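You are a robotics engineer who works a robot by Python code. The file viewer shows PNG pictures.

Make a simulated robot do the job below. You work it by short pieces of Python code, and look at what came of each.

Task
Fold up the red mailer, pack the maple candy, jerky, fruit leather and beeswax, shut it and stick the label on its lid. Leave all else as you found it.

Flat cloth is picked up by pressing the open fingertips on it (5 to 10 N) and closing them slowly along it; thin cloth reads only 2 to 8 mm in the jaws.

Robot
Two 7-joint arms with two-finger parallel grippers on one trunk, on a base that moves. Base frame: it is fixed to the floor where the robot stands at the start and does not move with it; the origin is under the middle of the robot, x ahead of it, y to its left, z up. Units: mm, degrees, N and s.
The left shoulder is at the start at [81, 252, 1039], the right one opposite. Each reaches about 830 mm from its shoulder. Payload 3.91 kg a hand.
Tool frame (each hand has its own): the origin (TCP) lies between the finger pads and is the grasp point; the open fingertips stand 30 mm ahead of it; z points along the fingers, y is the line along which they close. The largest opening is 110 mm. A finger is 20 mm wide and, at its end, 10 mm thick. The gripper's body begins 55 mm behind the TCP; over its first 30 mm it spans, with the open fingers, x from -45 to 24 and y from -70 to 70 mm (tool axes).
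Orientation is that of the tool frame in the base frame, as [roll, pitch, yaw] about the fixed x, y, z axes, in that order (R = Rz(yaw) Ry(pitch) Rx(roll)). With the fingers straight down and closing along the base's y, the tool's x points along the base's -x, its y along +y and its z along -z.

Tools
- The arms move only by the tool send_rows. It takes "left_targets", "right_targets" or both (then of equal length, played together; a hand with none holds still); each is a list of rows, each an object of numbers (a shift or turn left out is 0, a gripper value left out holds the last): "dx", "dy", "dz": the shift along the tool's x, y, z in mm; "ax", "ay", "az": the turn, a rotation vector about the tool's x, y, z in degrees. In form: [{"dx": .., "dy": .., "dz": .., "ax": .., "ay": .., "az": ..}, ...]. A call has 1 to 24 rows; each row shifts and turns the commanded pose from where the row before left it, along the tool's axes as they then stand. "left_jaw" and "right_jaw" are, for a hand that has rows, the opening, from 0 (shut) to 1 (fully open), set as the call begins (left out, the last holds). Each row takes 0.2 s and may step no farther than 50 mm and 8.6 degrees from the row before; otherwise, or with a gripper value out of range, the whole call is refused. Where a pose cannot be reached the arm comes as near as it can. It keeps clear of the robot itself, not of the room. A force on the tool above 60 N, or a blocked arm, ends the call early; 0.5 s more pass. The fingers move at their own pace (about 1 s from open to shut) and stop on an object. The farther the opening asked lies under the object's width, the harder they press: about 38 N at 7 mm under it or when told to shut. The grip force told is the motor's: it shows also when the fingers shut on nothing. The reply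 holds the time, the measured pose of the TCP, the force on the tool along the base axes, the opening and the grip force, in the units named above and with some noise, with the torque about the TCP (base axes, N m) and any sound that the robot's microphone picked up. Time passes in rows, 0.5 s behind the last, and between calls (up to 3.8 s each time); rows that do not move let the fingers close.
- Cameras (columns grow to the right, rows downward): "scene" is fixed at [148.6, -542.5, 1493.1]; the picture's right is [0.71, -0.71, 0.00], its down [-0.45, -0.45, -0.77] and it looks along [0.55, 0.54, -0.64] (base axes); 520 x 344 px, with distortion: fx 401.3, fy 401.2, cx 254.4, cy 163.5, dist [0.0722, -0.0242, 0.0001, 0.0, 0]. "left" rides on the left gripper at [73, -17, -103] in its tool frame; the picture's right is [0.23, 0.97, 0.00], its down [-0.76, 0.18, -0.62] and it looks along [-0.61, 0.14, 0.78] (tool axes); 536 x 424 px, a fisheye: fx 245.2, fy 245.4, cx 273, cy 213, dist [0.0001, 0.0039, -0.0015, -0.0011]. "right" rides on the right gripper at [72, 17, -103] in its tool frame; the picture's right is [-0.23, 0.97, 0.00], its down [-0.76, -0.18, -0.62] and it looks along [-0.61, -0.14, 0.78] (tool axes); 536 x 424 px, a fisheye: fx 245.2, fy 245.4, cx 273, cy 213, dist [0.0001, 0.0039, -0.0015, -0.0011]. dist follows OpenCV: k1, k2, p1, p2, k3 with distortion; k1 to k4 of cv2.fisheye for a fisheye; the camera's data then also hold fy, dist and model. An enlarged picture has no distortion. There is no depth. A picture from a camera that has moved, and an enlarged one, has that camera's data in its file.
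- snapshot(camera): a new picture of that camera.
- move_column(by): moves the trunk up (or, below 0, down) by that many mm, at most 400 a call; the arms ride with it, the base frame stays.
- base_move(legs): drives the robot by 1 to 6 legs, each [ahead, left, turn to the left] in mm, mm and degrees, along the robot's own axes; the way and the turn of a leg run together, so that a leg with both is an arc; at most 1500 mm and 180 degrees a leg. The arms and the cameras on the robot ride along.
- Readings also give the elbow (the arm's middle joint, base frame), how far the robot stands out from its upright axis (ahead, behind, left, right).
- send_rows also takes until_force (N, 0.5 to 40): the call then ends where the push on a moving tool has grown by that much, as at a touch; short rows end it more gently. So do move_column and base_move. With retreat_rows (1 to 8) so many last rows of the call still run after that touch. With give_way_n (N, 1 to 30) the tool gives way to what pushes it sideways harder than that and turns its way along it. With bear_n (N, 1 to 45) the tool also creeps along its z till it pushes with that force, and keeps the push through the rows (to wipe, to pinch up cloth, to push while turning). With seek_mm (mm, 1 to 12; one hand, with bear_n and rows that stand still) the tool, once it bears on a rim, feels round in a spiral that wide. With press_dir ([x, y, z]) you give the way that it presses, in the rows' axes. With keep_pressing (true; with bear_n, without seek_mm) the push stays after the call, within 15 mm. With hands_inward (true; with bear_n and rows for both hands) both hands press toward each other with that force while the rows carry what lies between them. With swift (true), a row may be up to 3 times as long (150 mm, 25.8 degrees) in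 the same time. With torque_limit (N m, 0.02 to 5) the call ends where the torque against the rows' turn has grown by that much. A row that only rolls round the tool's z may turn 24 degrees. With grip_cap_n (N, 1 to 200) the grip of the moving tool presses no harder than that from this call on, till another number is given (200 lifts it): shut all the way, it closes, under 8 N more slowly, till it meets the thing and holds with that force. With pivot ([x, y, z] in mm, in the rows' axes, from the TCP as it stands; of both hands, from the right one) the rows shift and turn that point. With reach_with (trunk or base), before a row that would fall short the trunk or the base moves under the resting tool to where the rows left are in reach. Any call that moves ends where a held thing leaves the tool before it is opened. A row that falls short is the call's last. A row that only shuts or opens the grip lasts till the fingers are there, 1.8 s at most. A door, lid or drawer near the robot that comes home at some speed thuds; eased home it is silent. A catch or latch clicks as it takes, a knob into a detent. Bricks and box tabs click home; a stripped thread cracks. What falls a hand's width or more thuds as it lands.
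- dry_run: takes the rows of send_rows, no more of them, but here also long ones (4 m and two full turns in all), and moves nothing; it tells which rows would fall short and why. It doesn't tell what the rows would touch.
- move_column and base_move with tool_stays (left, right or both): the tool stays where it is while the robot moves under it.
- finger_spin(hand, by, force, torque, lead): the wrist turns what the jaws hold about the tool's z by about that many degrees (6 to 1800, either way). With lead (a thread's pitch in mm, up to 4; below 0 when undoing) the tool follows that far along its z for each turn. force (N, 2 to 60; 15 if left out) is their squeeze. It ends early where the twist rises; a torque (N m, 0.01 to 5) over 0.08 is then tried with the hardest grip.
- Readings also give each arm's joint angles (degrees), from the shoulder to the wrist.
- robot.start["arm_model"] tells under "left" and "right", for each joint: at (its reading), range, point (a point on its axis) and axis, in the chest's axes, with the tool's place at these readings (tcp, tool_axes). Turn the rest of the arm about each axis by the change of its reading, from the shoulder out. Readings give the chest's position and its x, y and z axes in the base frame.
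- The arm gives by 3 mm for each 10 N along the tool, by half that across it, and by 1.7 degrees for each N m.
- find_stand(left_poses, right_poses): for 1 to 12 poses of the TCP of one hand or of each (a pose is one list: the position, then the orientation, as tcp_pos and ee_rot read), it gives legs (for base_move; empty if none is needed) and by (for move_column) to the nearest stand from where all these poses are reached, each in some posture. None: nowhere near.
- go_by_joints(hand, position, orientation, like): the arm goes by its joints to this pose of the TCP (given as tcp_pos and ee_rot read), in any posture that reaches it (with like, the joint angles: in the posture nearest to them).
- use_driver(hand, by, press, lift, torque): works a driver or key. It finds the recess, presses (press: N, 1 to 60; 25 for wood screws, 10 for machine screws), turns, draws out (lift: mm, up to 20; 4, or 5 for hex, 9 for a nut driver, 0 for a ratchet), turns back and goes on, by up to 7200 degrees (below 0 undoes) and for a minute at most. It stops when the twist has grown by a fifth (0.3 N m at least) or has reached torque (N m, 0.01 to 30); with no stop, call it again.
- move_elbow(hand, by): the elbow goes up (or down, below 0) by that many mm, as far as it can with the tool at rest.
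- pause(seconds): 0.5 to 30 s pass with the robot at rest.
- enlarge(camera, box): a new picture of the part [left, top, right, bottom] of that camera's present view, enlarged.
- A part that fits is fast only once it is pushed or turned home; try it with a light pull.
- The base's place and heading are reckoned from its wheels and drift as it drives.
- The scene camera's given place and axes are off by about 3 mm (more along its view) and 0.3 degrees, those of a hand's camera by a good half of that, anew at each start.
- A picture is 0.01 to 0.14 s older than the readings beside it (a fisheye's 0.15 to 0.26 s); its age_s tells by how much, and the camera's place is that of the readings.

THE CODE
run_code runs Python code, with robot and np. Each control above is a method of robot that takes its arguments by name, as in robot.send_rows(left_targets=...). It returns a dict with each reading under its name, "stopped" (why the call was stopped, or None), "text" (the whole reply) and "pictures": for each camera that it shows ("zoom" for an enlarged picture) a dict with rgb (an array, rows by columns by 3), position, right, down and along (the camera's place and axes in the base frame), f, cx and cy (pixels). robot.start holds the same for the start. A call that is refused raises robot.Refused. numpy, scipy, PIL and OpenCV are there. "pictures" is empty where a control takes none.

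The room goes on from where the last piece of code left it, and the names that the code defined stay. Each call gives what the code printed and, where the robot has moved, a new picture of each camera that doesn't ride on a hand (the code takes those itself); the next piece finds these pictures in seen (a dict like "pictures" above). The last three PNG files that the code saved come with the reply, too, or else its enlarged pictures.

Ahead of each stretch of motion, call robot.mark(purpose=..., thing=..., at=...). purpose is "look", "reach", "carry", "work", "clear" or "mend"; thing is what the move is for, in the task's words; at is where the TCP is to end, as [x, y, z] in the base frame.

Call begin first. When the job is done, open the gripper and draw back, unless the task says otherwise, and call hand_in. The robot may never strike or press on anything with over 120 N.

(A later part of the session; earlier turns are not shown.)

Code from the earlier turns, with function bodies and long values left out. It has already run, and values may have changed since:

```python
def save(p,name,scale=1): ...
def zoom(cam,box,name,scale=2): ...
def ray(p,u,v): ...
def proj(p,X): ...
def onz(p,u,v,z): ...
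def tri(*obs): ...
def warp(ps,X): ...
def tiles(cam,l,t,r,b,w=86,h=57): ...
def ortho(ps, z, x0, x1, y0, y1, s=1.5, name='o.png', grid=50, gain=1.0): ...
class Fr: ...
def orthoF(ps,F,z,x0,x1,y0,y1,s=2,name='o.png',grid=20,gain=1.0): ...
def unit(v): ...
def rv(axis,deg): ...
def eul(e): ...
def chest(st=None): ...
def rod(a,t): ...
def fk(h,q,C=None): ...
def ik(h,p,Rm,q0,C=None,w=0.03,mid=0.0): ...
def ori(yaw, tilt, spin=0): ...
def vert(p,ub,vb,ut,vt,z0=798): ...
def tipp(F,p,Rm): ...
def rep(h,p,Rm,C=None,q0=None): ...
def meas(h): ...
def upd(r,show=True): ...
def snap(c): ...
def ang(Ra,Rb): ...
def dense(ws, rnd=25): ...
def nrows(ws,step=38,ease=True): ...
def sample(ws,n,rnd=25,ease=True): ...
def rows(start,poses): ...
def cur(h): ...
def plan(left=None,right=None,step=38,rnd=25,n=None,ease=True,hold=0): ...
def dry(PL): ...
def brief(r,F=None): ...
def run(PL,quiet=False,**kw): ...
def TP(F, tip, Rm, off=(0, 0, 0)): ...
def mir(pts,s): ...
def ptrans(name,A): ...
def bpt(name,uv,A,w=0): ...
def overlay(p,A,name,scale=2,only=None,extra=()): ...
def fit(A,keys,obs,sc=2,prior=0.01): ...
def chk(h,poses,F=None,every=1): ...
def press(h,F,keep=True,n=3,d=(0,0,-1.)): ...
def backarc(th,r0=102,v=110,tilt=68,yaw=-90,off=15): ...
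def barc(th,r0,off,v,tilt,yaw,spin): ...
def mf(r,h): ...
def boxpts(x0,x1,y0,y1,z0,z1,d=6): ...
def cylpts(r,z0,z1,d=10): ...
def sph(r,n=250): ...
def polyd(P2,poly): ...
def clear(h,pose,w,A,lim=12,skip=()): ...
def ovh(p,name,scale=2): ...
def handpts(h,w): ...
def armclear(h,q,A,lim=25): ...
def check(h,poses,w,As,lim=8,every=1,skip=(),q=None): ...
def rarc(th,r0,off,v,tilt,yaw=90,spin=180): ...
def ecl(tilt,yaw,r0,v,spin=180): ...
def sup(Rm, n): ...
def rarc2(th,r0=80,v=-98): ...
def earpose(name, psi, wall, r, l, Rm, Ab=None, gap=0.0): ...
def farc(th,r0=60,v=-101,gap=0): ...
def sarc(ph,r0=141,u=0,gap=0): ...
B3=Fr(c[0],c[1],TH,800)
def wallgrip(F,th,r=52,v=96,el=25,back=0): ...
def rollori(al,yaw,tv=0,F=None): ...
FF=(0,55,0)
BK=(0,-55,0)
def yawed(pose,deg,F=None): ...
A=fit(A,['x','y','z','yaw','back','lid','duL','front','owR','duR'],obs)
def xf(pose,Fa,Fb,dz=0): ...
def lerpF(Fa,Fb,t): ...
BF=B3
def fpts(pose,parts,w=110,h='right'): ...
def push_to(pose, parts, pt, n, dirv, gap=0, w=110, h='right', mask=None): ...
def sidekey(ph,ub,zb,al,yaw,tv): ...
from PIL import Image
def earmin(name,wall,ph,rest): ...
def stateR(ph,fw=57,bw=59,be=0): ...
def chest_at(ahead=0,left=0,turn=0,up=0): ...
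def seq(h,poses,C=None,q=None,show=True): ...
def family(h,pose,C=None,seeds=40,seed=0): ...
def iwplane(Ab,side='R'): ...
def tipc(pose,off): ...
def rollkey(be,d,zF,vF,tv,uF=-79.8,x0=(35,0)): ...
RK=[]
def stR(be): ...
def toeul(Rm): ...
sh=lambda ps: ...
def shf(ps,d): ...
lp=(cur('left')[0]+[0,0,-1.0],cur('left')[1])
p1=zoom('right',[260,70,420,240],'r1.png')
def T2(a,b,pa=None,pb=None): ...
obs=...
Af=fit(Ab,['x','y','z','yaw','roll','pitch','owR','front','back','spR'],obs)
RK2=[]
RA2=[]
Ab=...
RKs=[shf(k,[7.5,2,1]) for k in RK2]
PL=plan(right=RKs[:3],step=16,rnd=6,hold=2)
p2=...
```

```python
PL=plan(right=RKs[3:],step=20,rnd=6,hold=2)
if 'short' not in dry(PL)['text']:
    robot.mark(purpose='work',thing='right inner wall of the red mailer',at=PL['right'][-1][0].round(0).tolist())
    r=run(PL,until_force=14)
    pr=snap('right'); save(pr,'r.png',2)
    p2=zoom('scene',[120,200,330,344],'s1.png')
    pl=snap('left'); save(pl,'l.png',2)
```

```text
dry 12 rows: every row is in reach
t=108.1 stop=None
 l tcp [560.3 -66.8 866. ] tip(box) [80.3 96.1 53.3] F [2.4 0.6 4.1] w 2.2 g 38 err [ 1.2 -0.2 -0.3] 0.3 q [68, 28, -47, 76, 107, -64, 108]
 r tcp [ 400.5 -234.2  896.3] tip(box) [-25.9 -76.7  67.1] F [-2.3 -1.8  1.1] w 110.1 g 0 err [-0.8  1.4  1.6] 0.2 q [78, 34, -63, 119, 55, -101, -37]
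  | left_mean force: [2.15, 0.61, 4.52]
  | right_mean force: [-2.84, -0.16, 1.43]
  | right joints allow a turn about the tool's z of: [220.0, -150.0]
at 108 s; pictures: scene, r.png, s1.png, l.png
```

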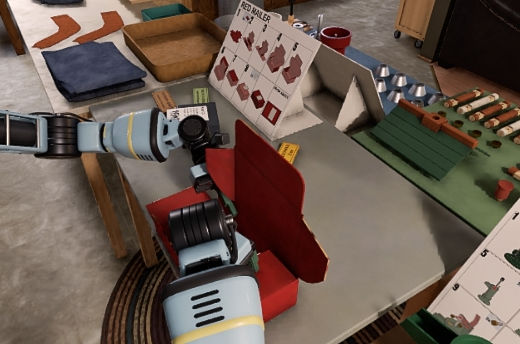

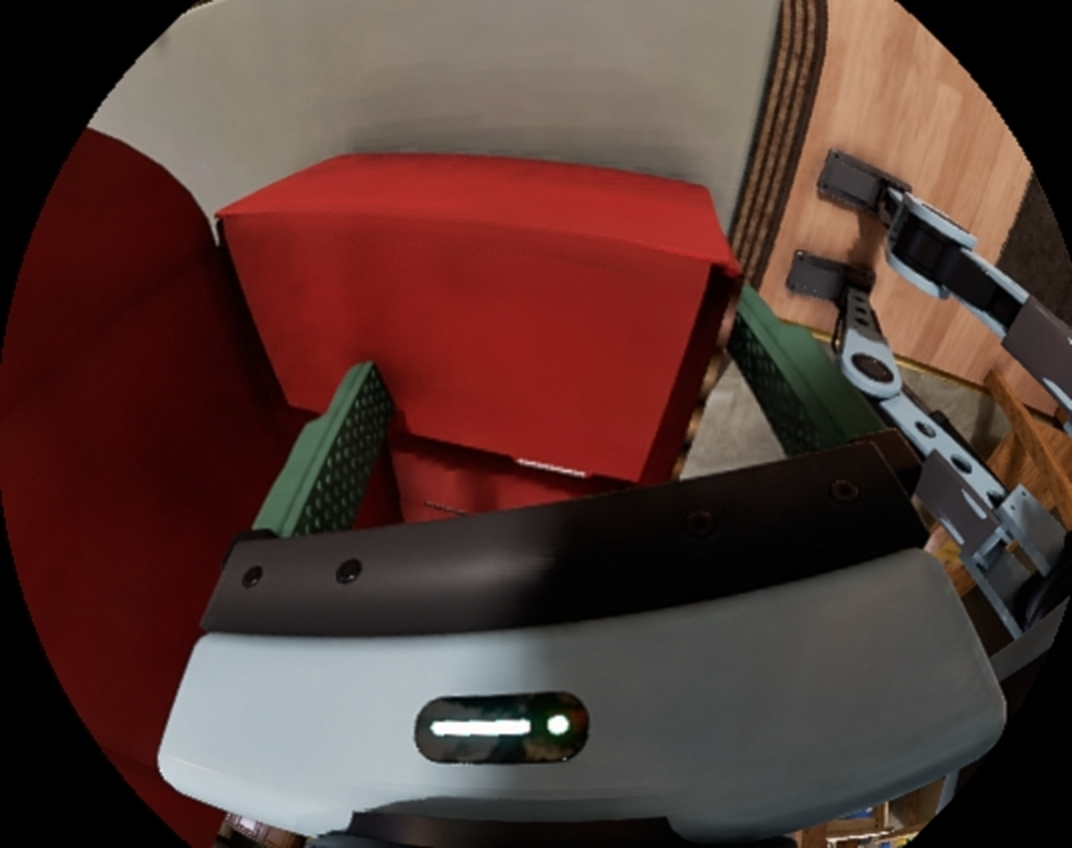

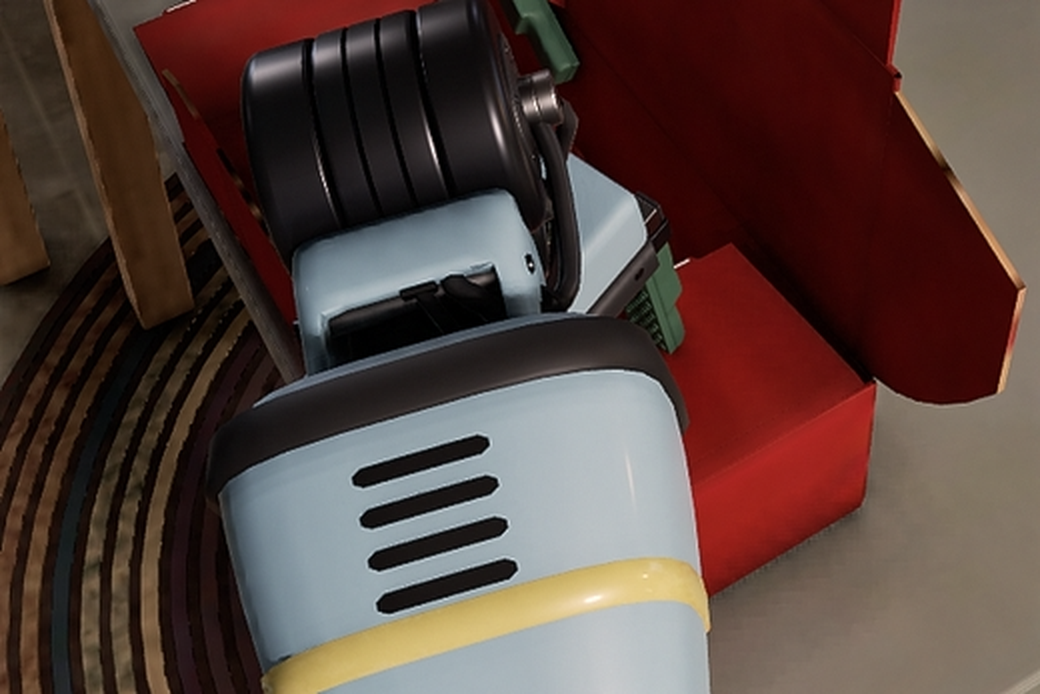

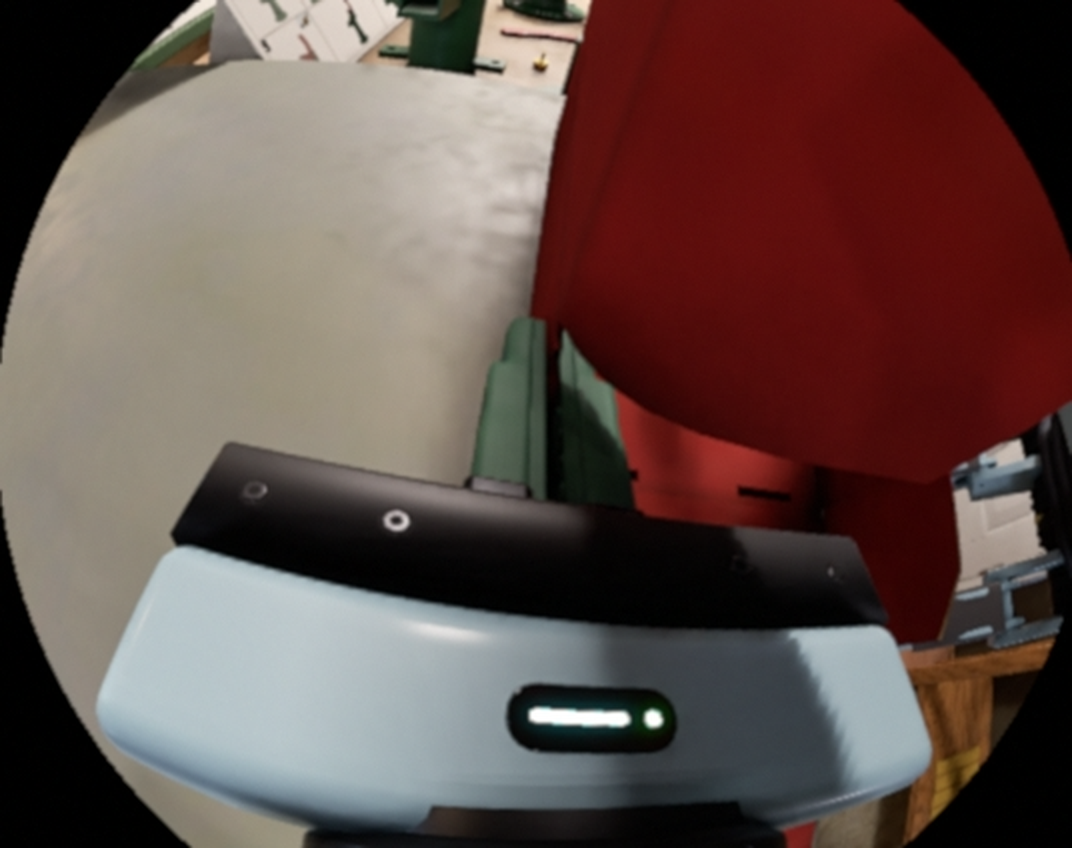

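```python
o4=B3.w([2,-.5,0]); B4=Fr(o4[0],o4[1],-12.9,800); BF=B4; A.update(x=o4[0],y=o4[1],yaw=-12.9)
print(tipc(cur('right'),BK),tipc(cur('right'),FF))
ro=lambda al,yaw,tv:rollori(al,yaw,tv,B4)
SW=[TP(B4,[13,-59,76],ro(8,18,0),BK),TP(B4,[10,-59,76],ro(-10,24,-3),BK),TP(B4,[6,-60,76],ro(-10,56,-14),BK),TP(B4,[4,-61,76],ro(-3,90,-20),BK)]
PL=plan(right=SW,step=32,rnd=10,hold=2)
q=check('right',PL['right'][:-2],110,stR(104),lim=10,every=2)
if 'short' not in dry(PL)['text']:
    robot.mark(purpose='work',thing='right inner wall of the red mailer',at=PL['right'][-1][0].round(0).tolist())
    r=run(PL,until_force=12)
    pr=snap('right'); save(pr,'r.png',2)
    p2=zoom('scene',[120,200,330,344],'s1.png')
```

```text
[ 22.26355612 -60.75440448  77.95694973] [-80.11853515 -92.29894518  53.        ]
r 0 [-36. -76.  68.] q [88, 36, -73, 118, 64, -95, -34]  tip+-front 5; fin+-front 8; tip--iwR 1
r 2 [-39. -79.  78.] q [105, 32, -89, 109, 82, -92, -37]  tip+-front 7; tip--iwR 0
r 4 [-38. -84.  85.] q [114, 28, -99, 103, 91, -91, -45]  tip--iwR 1
r 6 [-33. -93.  85.] q [118, 27, -104, 106, 88, -89, -53]  tip--iwR 3
r 8 [ -28. -101.   85.] q [120, 27, -107, 109, 83, -89, -61]  tip--iwR 2
r 10 [ -19. -107.   83.] q [120, 29, -107, 113, 76, -87, -70]  tip--iwR 1
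r 12 [  -8. -111.   81.] q [117, 34, -105, 116, 69, -84, -82]  tip--iwR 0
r 14 [   1. -115.   79.] q [114, 39, -102, 119, 63, -80, -95]  tip--iwR 0
r 15 [   3. -116.   79.] q [112, 40, -101, 119, 62, -80, -98]  tip--iwR 0
dry 18 rows: every row is in reach
t=112.0 stop=None
 l tcp [558.8 -67.8 867.4] tip(box) [79.3 93.1 54.7] F [-1.  -1.1  5.4] w 2.2 g 38 err [-0.3 -1.2  1.1] 0.5 q [68, 28, -47, 75, 108, -65, 108]
 r tcp [ 418.7 -277.2  908.4] tip(box) [   1.1 -116.6   80.3] F [ 1.3 -0.5  1.1] w 110.1 g 0 err [-2.1 -0.3  1.5] 0.4 q [107, 41, -94, 119, 60, -83, -100]
  | left_mean force: [-0.25, -0.91, 5.41]
  | right_mean force: [0.73, 0.74, 1.78]
  | right joints allow a turn about the tool's z of: [300.0, -80.0]
at 112 s; pictures: scene, r.png, s1.png
```

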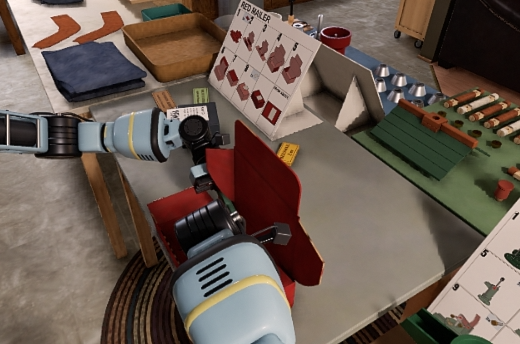

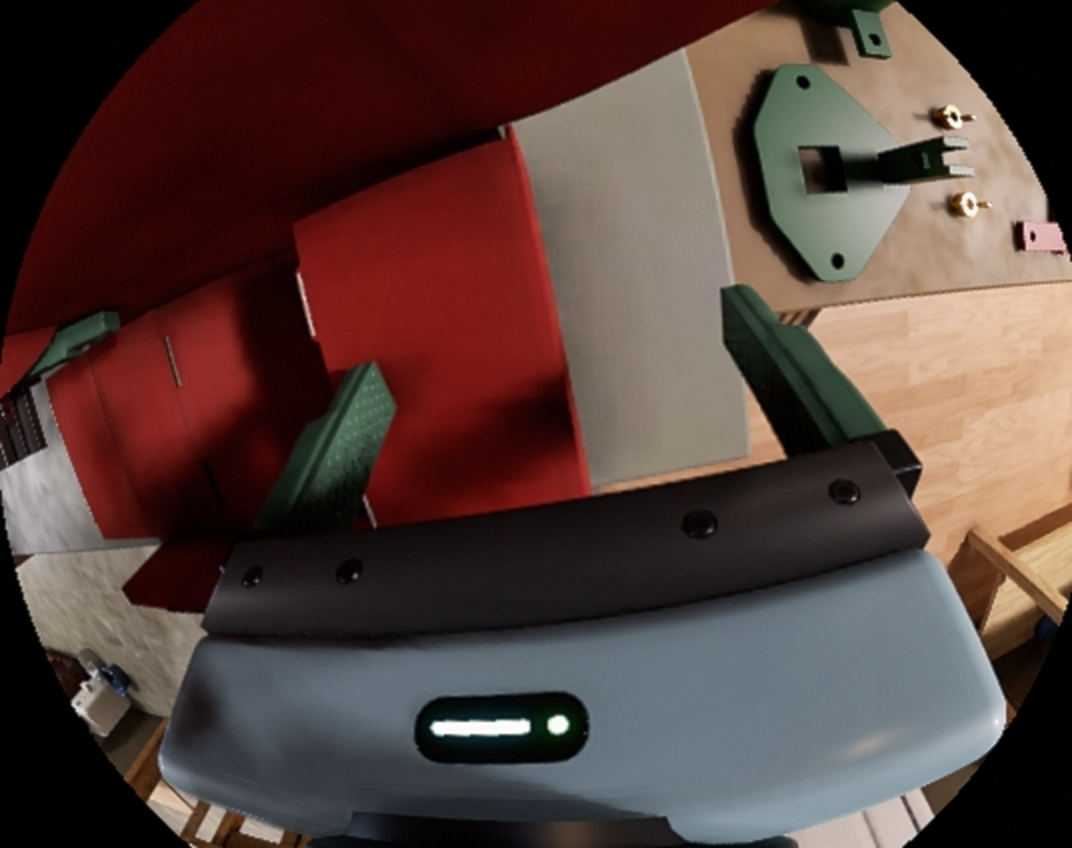

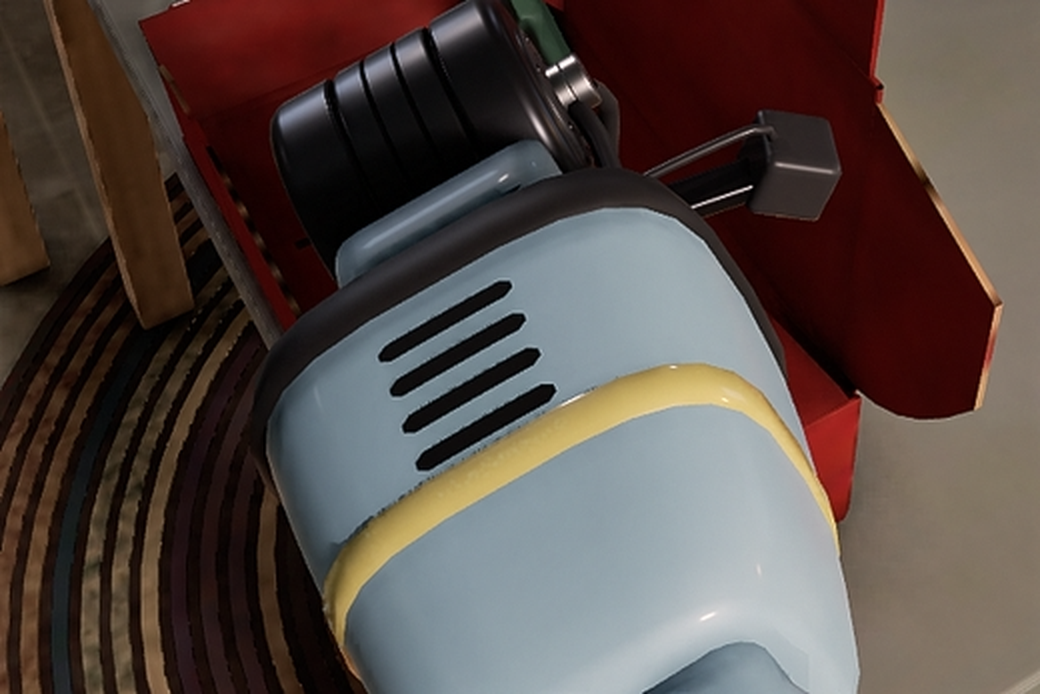

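```python
Ab=stR(100); Ab['front']=86
obs=[(pr,'iwR',(70.5,-280),(294,225)),(pr,'iwR',(73,-203.5),(502,139)),(pr,'owR',(77,-197.5),(512,128)),(pr,'base',(56,111.5),(165,337)),(pr,'base',(24,111.5),(180,386)),(pr,'base',(-24,111.5),(206,462)),(pr,'base',(-56,111.5),(220,500)),
(pr,'iwL',(70.5,280),(48,378)),(pr,'iwL',(-70.5,280),(107,537)),(pr,'iwR',(-24,-282),(366,497)),(pr,'iwR',(56,-282),(298,272)),(pr,'iwR',(24,-282),(315,338)),
(p2,'owR',(77,-197.5),(858,398)),(p2,'owR',(77,-119),(846,514)),(p2,'lid',(304,-107.5),(876,80)),(p2,'iwL',(-70.5,280),(140,21)),(p2,'feL',(-137,187),(161,66))]
Af=fit(Ab,['x','y','yaw','owR','front','back','iwR'],obs); print(B4.l(np.array([Af['x'],Af['y'],800])))
overlay(pr,Af,'r2.png'); overlay(p2,Af,'s2.png')
print(B4.l(bpt('owR',(0,-197.5),Af,-2.7)),B4.l(bpt('owR',(0,-119),Af,-2.7)))
```

```text
{'x': 451.5, 'y': -164.1, 'yaw': -15.1, 'owR': 87.8, 'front': 82.2, 'back': 87.4, 'iwR': 47.8} res [1.3 1.  1.4 1.5 1.9 1.3 4.7 2.7 3.  7.8 3.1 5.  3.1 0.8 4.  3.4 1.1]
[-2.55133354  2.35712026  0.        ]
[  -7.40144808 -122.25308834   80.83899397] [  -7.2845151  -119.24882045    2.39659025]
at 112 s; pictures: r2.png, s2.png
```

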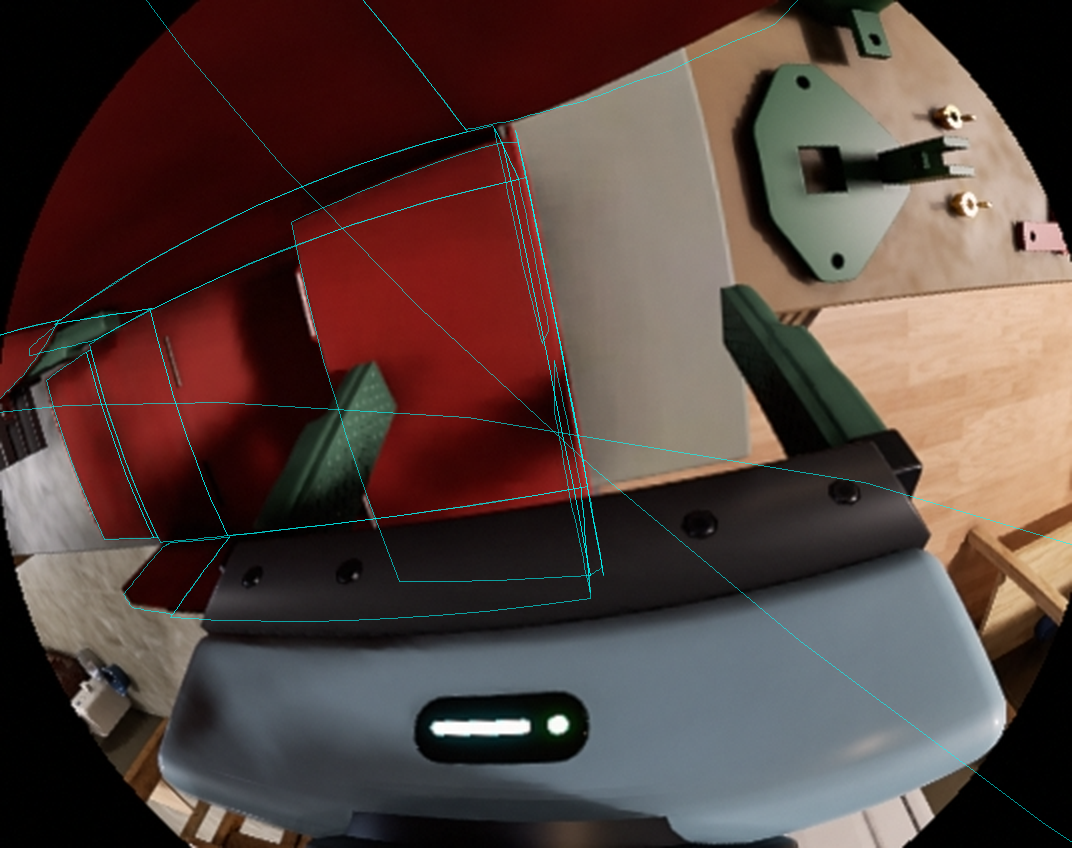

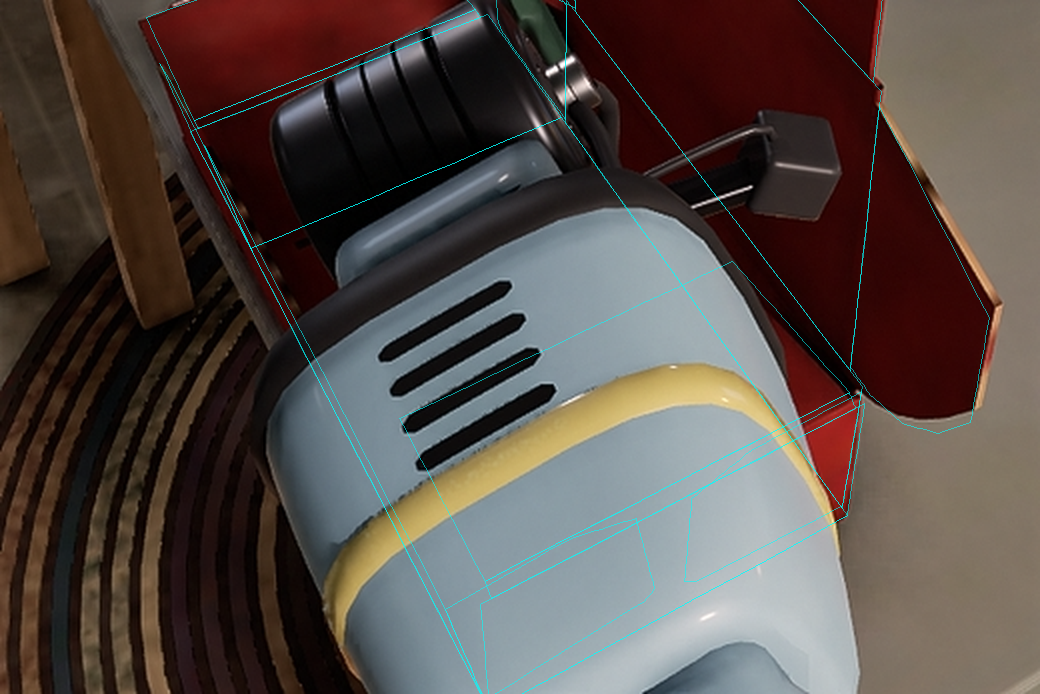

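```python
B5=Fr(451.5,-164.1,-15.1,800); BF=B5; A.update(x=451.5,y=-164.1,yaw=-15.1)
Rq=rollori(0,90,-20,B5); print(tipc(cur('right'),(0,0,0)),ang(cur('right')[1],Rq))
PL={'right':[TP(B5,p,Rq) for p in ([7,-111,70],[6,-106,58],[5,-105,48],[5,-105,44],[5,-105,44])]}
check('right',PL['right'][2:4],42,stR(135),lim=8)
robot.mark(purpose='work',thing='right inner wall of the red mailer',at=PL['right'][-1][0].round(0).tolist())
r=run(PL,right_jaw=0.39)
pr=snap('right'); save(pr,'r.png',2)
```

```text
[  10.06349487 -118.02144339   78.70488415] 3.0535811226355487
r 0 [   5. -105.   48.] q [103, 39, -96, 118, 56, -80, -97]  tip+-feR 8; tip+-beR 8; tip+-owR 4; fin+-feR 8; fin+-owR 4; fin+-spR 6; tip--iwR 0; fin--iwR 5
r 1 [   5. -105.   44.] q [103, 39, -96, 118, 55, -79, -97]  tip+-feR 8; tip+-beR 8; tip+-owR 4; fin+-feR 8; fin+-owR 4; fin+-spR 6; tip--iwR 0; fin--iwR 3
t=113.2 stop=None
 l tcp [558.7 -67.9 867.4] tip(box) [78.4 93.6 54.7] F [ 0.3 -0.5  6.1] w 2.2 g 38 err [-0.4 -1.3  1.1] 0.2 q [68, 28, -47, 75, 108, -65, 108]
 r tcp [ 418.7 -262.6  873.6] tip(box) [   4.3 -103.6   45.4] F [1.1 2.1 1.9] w 42.8 g 1 err [-0.4  1.5  1.4] 0.2 q [102, 40, -96, 118, 55, -80, -96]
  | right joints allow a turn about the tool's z of: [310.0, -100.0]
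at 113 s; pictures: scene, r.png
```

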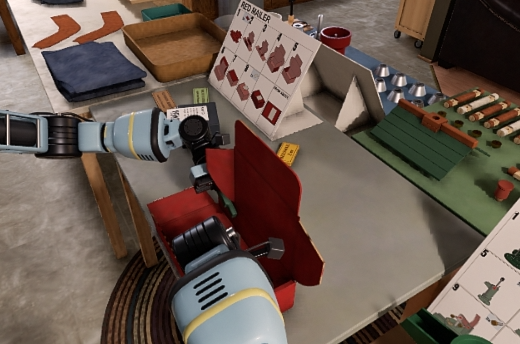

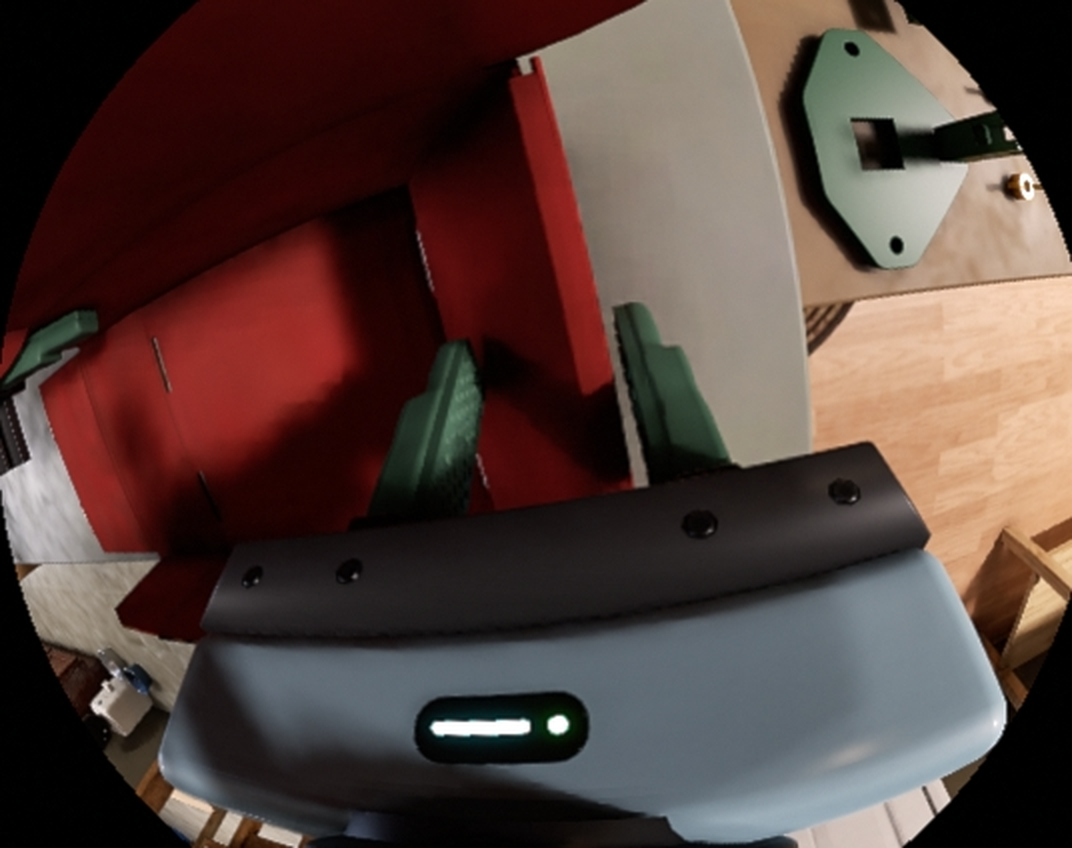

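```python
PL=plan(right=[TP(B5,[7,-109,30],Rq),TP(B5,[8,-116.5,24],Rq)],n=5,rnd=5,hold=1)
check('right',PL['right'][-1:],42,stR(160),lim=12)
robot.mark(purpose='work',thing='right inner wall of the red mailer',at=PL['right'][-1][0].round(0).tolist())
r=run(PL,until_force=10)
pr=snap('right'); save(pr,'r.png',2)
```

```text
r 0 [   8. -116.   24.] q [100, 41, -96, 117, 53, -77, -98]  tip--iwR 0; fin--iwR 0; body-spR 12
t=114.8 stop=None
 l tcp [558.8 -67.8 867.3] tip(box) [78.5 93.8 54.6] F [ 1.2 -1.2  6.7] w 2.2 g 38 err [-0.3 -1.2  1. ] 0.2 q [68, 28, -47, 75, 108, -64, 108]
 r tcp [ 419.  -274.6  853.5] tip(box) [   7.7 -115.1   25.3] F [-0.6  1.5  2.1] w 42.8 g 1 err [0.  1.4 1.3] 0.2 q [100, 41, -97, 117, 53, -77, -98]
  | right joints allow a turn about the tool's z of: [350.0, -100.0]
at 115 s; pictures: scene, r.png
```

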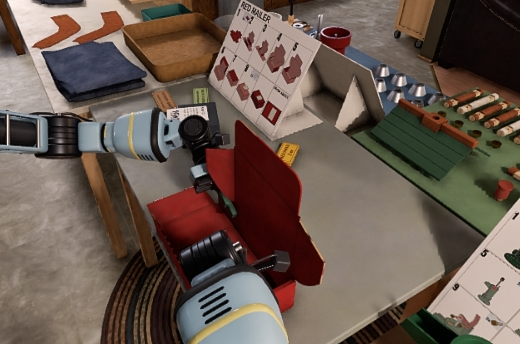

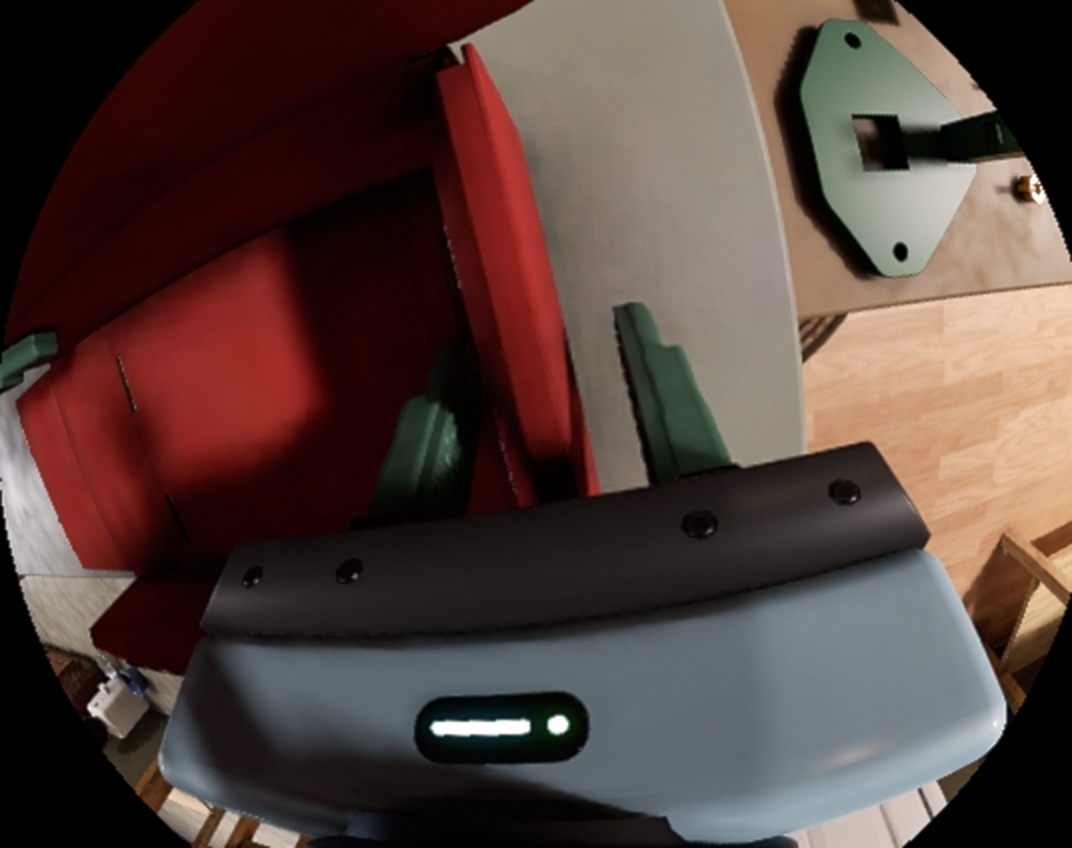

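```python
robot.mark(purpose='work',thing='right inner wall of the red mailer',at=cur('right')[0].round(0).tolist())
r=run({'right':[cur('right')]*5},right_jaw=0.0,grip_cap_n=14)
print(r['text'][-600:])
pr=snap('right'); save(pr,'r.png',2)
```

```text
t=118.3 stop=None
 l tcp [557.9 -69.6 868.2] tip(box) [78.  91.7 55.6] F [-0.2 -7.1  5.2] w 2.2 g 39 err [-1.2 -3.   1.9] 0.4 q [68, 28, -47, 75, 108, -64, 108]
 r tcp [ 419.  -272.6  853.6] tip(box) [   7.1 -112.8   25.4] F [1.2 4.8 3.7] w 23.8 g 11 err [0.  3.4 1.4] 0.9 q [100, 41, -96, 117, 53, -77, -98]
  | left_mean force: [-2.38, -5.02, 5.36]
  | right_mean force: [3.45, 5.68, 1.6]
  | right joints allow a turn about the tool's z of: [350.0, -100.0]
0, -20.0, -15.4]
right_contact_force: [2.4, 4.3, 3.7]
right_mean force: [3.45, 5.68, 1.6]
right_ft_torque: [0.48, -0.08, 0.23]
right_grip_width: 23.8
right_grasp_force: 11.1
right_joint angles: [100.2, 41.0, -96.4, 117.0, 53.0, -76.7, -97.9]
right_elbow: [194.4, -516.6, 1085.9]
right joints allow a turn about the tool's z of: [350.0, -100.0]
trunk travel left (down, up): [-420.0, 94.0]
robot x, y, heading: [1.3, -1.1, -15.0]
stands out: [614.0, 282.0, 468.0, 514.0]
chest position: [37.2, -11.8, 1166.6]
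chest axes: [[0.8783, -0.2352, -0.4162], [0.2588, 0.9659, 0.0003], [0.4019, -0.108, 0.9093]]
at 118 s; pictures: scene, r.png
```

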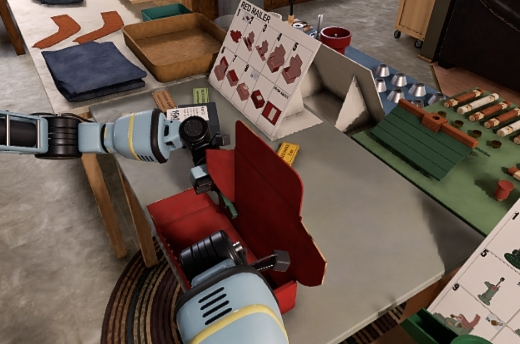

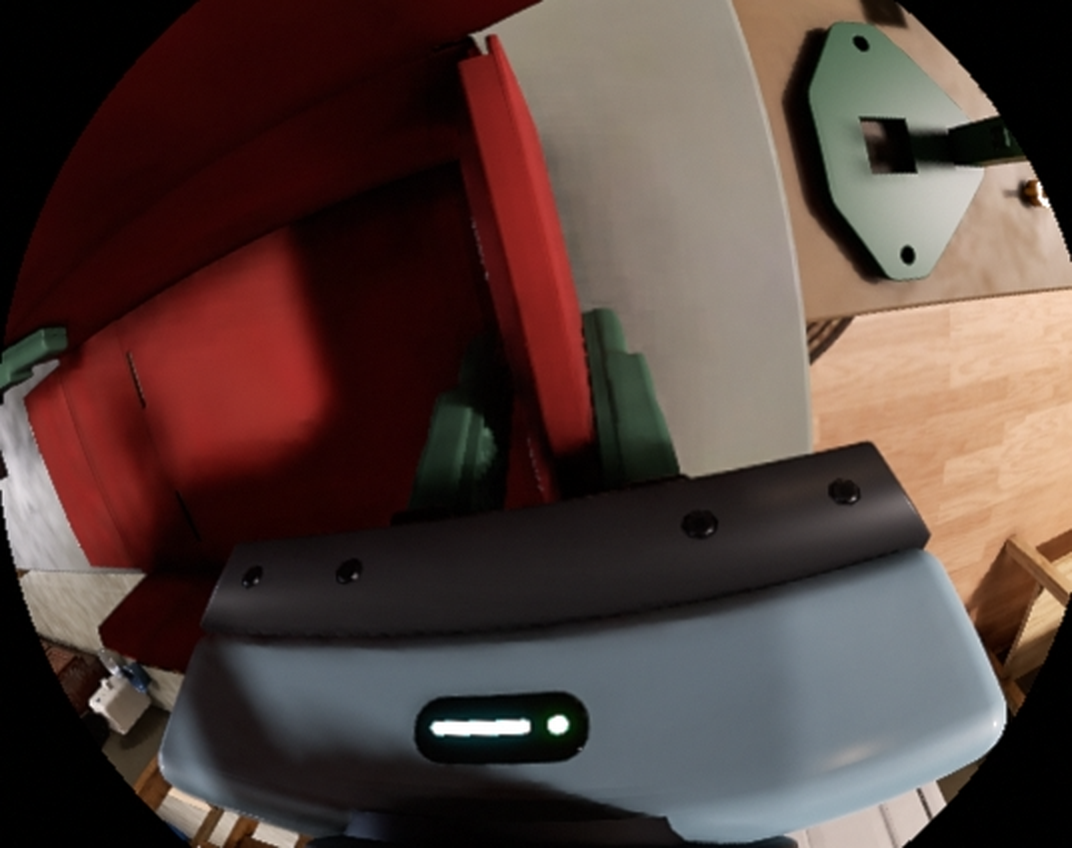

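```python
def gam(p,name,g=0.55,scale=2):
    x=(255*(p['rgb']/255.)**g).astype(np.uint8); Image.fromarray(x).resize((int(x.shape[1]*scale),int(x.shape[0]*scale)),Image.LANCZOS).save(name)
p1=robot.enlarge(camera='right',box=[190,10,310,130])['pictures']['zoom']; gam(p1,'r1.png')
p3=robot.enlarge(camera='right',box=[200,140,320,260])['pictures']['zoom']; gam(p3,'r3.png')
```

```text
at 118 s; pictures: r1.png, r3.png
```

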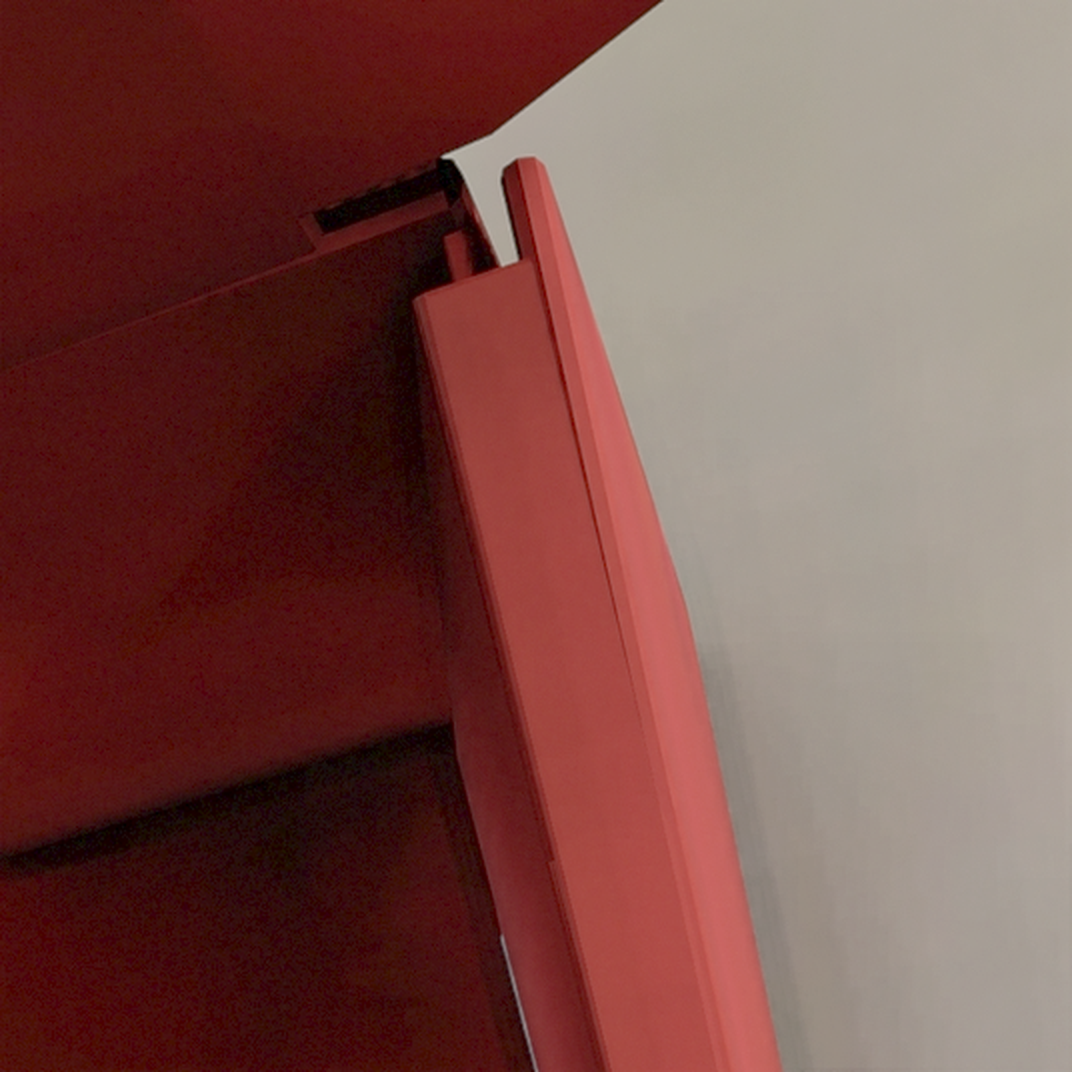

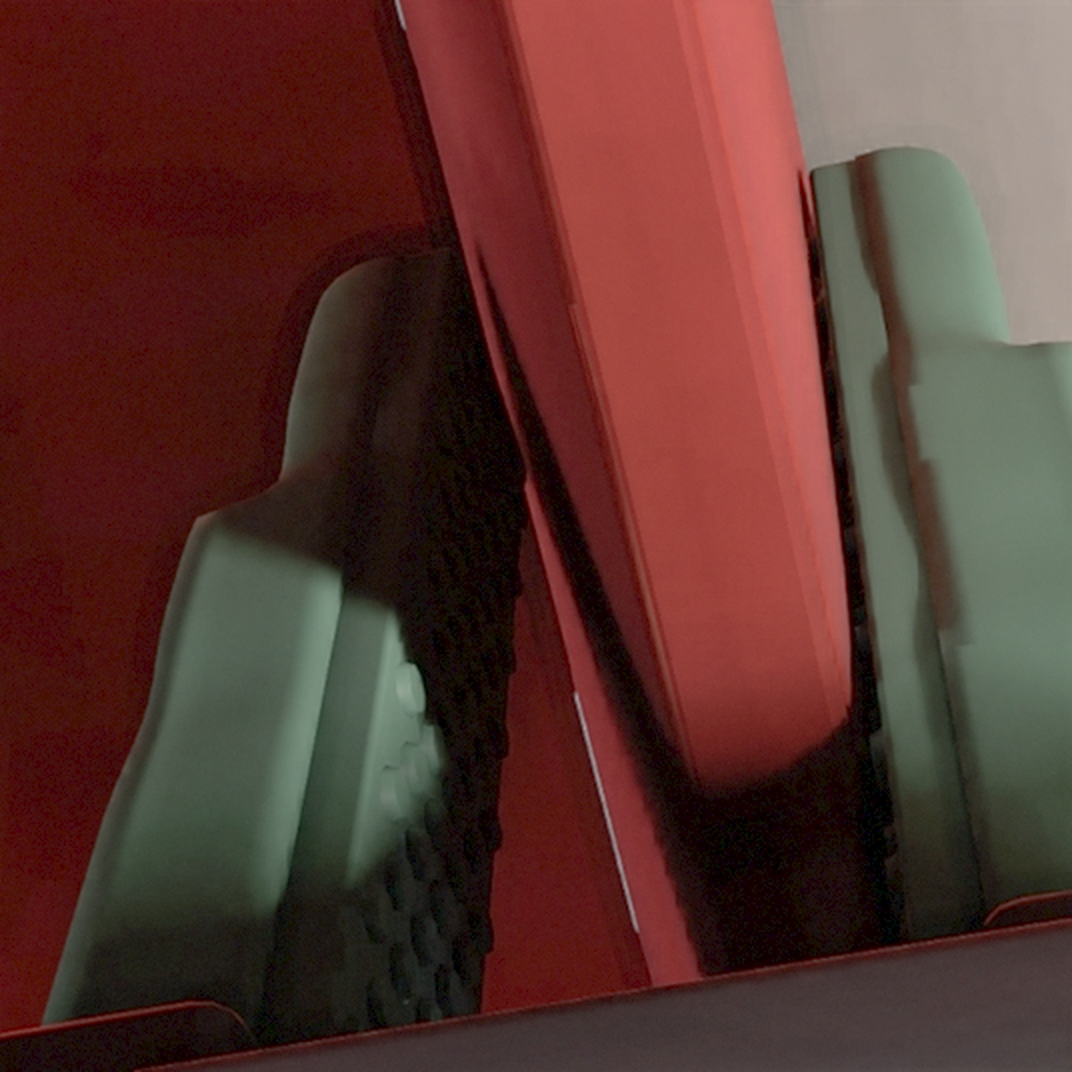

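```python
def rolled(pose,deg,pt,F):
    Rr=rv(F.R[:,0],deg); c=F.w(pt); return (c+Rr@(pose[0]-c),Rr@pose[1])
g0=TP(B5,[8,-115.5,25],Rq)
PL={'right':[rolled(g0,d,[0,-122,24],B5) for d in (1.5,3,4,4,4)]}
robot.mark(purpose='work',thing='right inner wall of the red mailer',at=PL['right'][-1][0].round(0).tolist())
r=run(PL,right_jaw=0.0,grip_cap_n=26)
p1=robot.enlarge(camera='right',box=[190,10,310,130])['pictures']['zoom']; gam(p1,'r1.png')
pr=snap('right'); save(pr,'r.png',2)
```

```text
t=119.7 stop=None
 l tcp [559.2 -67.7 866.7] tip(box) [78.8 93.9 54.1] F [ 0.  -2.8  5. ] w 2.2 g 37 err [ 0.1 -1.1  0.4] 0.3 q [68, 28, -47, 75, 108, -64, 108]
 r tcp [ 417.8 -277.   854.2] tip(box) [   7.2 -115.8   26.1] F [0.2 0.6 0.9] w 12.7 g 20 err [-0.9  0.   0.6] 0.2 q [99, 43, -96, 118, 53, -73, -99]
  | left_mean force: [-1.05, -2.97, 5.26]
  | right_mean force: [0.14, 0.61, 1.37]
  | right joints allow a turn about the tool's z of: [350.0, -100.0]
at 120 s; pictures: scene, r1.png, r.png
```

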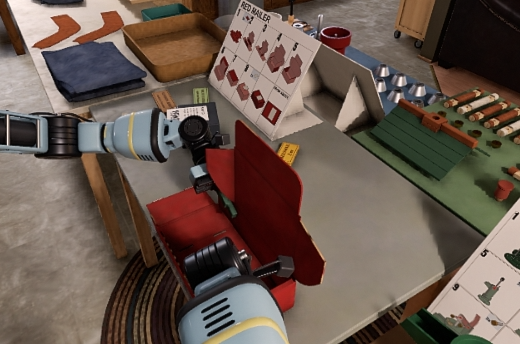

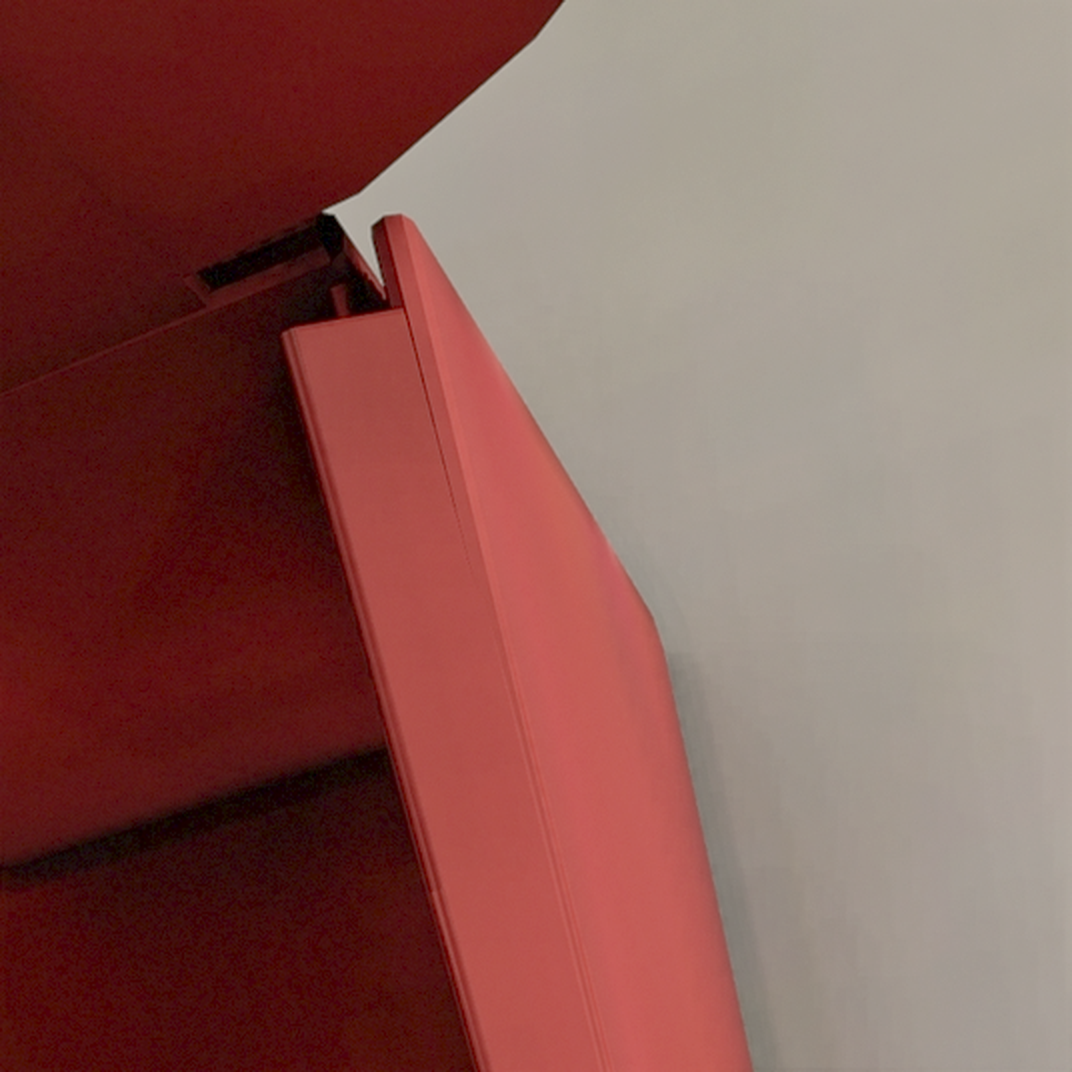

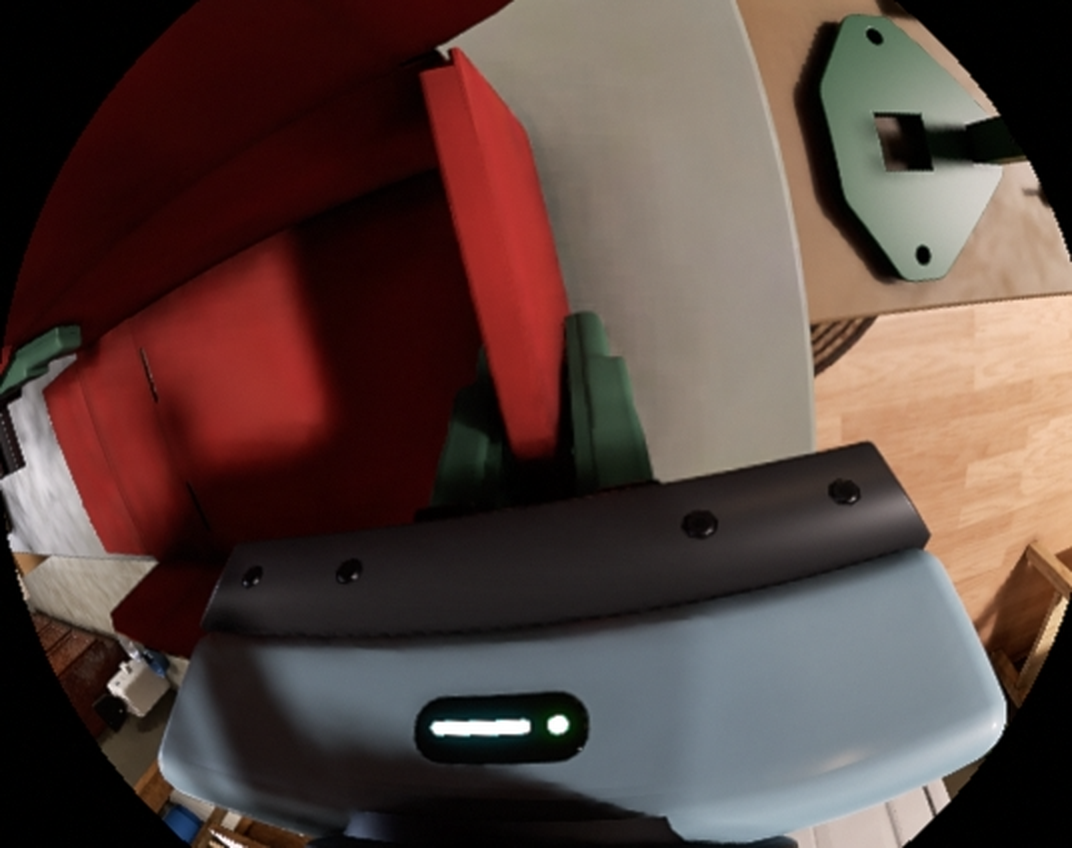

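```python
PL={'right':[shf(rolled(g0,d,[0,-122,24],B5),[0,dv,dz]) for d,dv,dz in ((2.5,-.3,0),(1,-.6,-.5),(0,-1,-1),(-.5,-1,-1.5),(-.5,-1,-1.5),(-.5,-1,-1.5))]}
robot.mark(purpose='work',thing='right inner wall of the red mailer',at=PL['right'][-1][0].round(0).tolist())
r=run(PL)
p1=robot.enlarge(camera='right',box=[190,10,310,130])['pictures']['zoom']; gam(p1,'r1.png')
pr=snap('right'); save(pr,'r.png',2)
```

```text
t=121.0 stop=None
 l tcp [559.3 -67.4 866.7] tip(box) [78.8 94.2 54.1] F [ 1.1 -2.6  5.1] w 2.2 g 38 err [ 0.2 -0.8  0.4] 0.4 q [68, 28, -47, 75, 108, -64, 108]
 r tcp [ 417.3 -277.4  854.6] tip(box) [   6.9 -118.4   26.4] F [-1.2 -1.7  4.3] w 9.1 g 22 err [-1.7 -1.7  3. ] 0.4 q [100, 41, -97, 117, 52, -78, -98]
  | left_mean force: [0.18, -1.55, 4.64]
  | right_mean force: [-2.3, -1.62, 4.42]
  | right joints allow a turn about the tool's z of: [350.0, -100.0]
at 121 s; pictures: scene, r1.png, r.png
```

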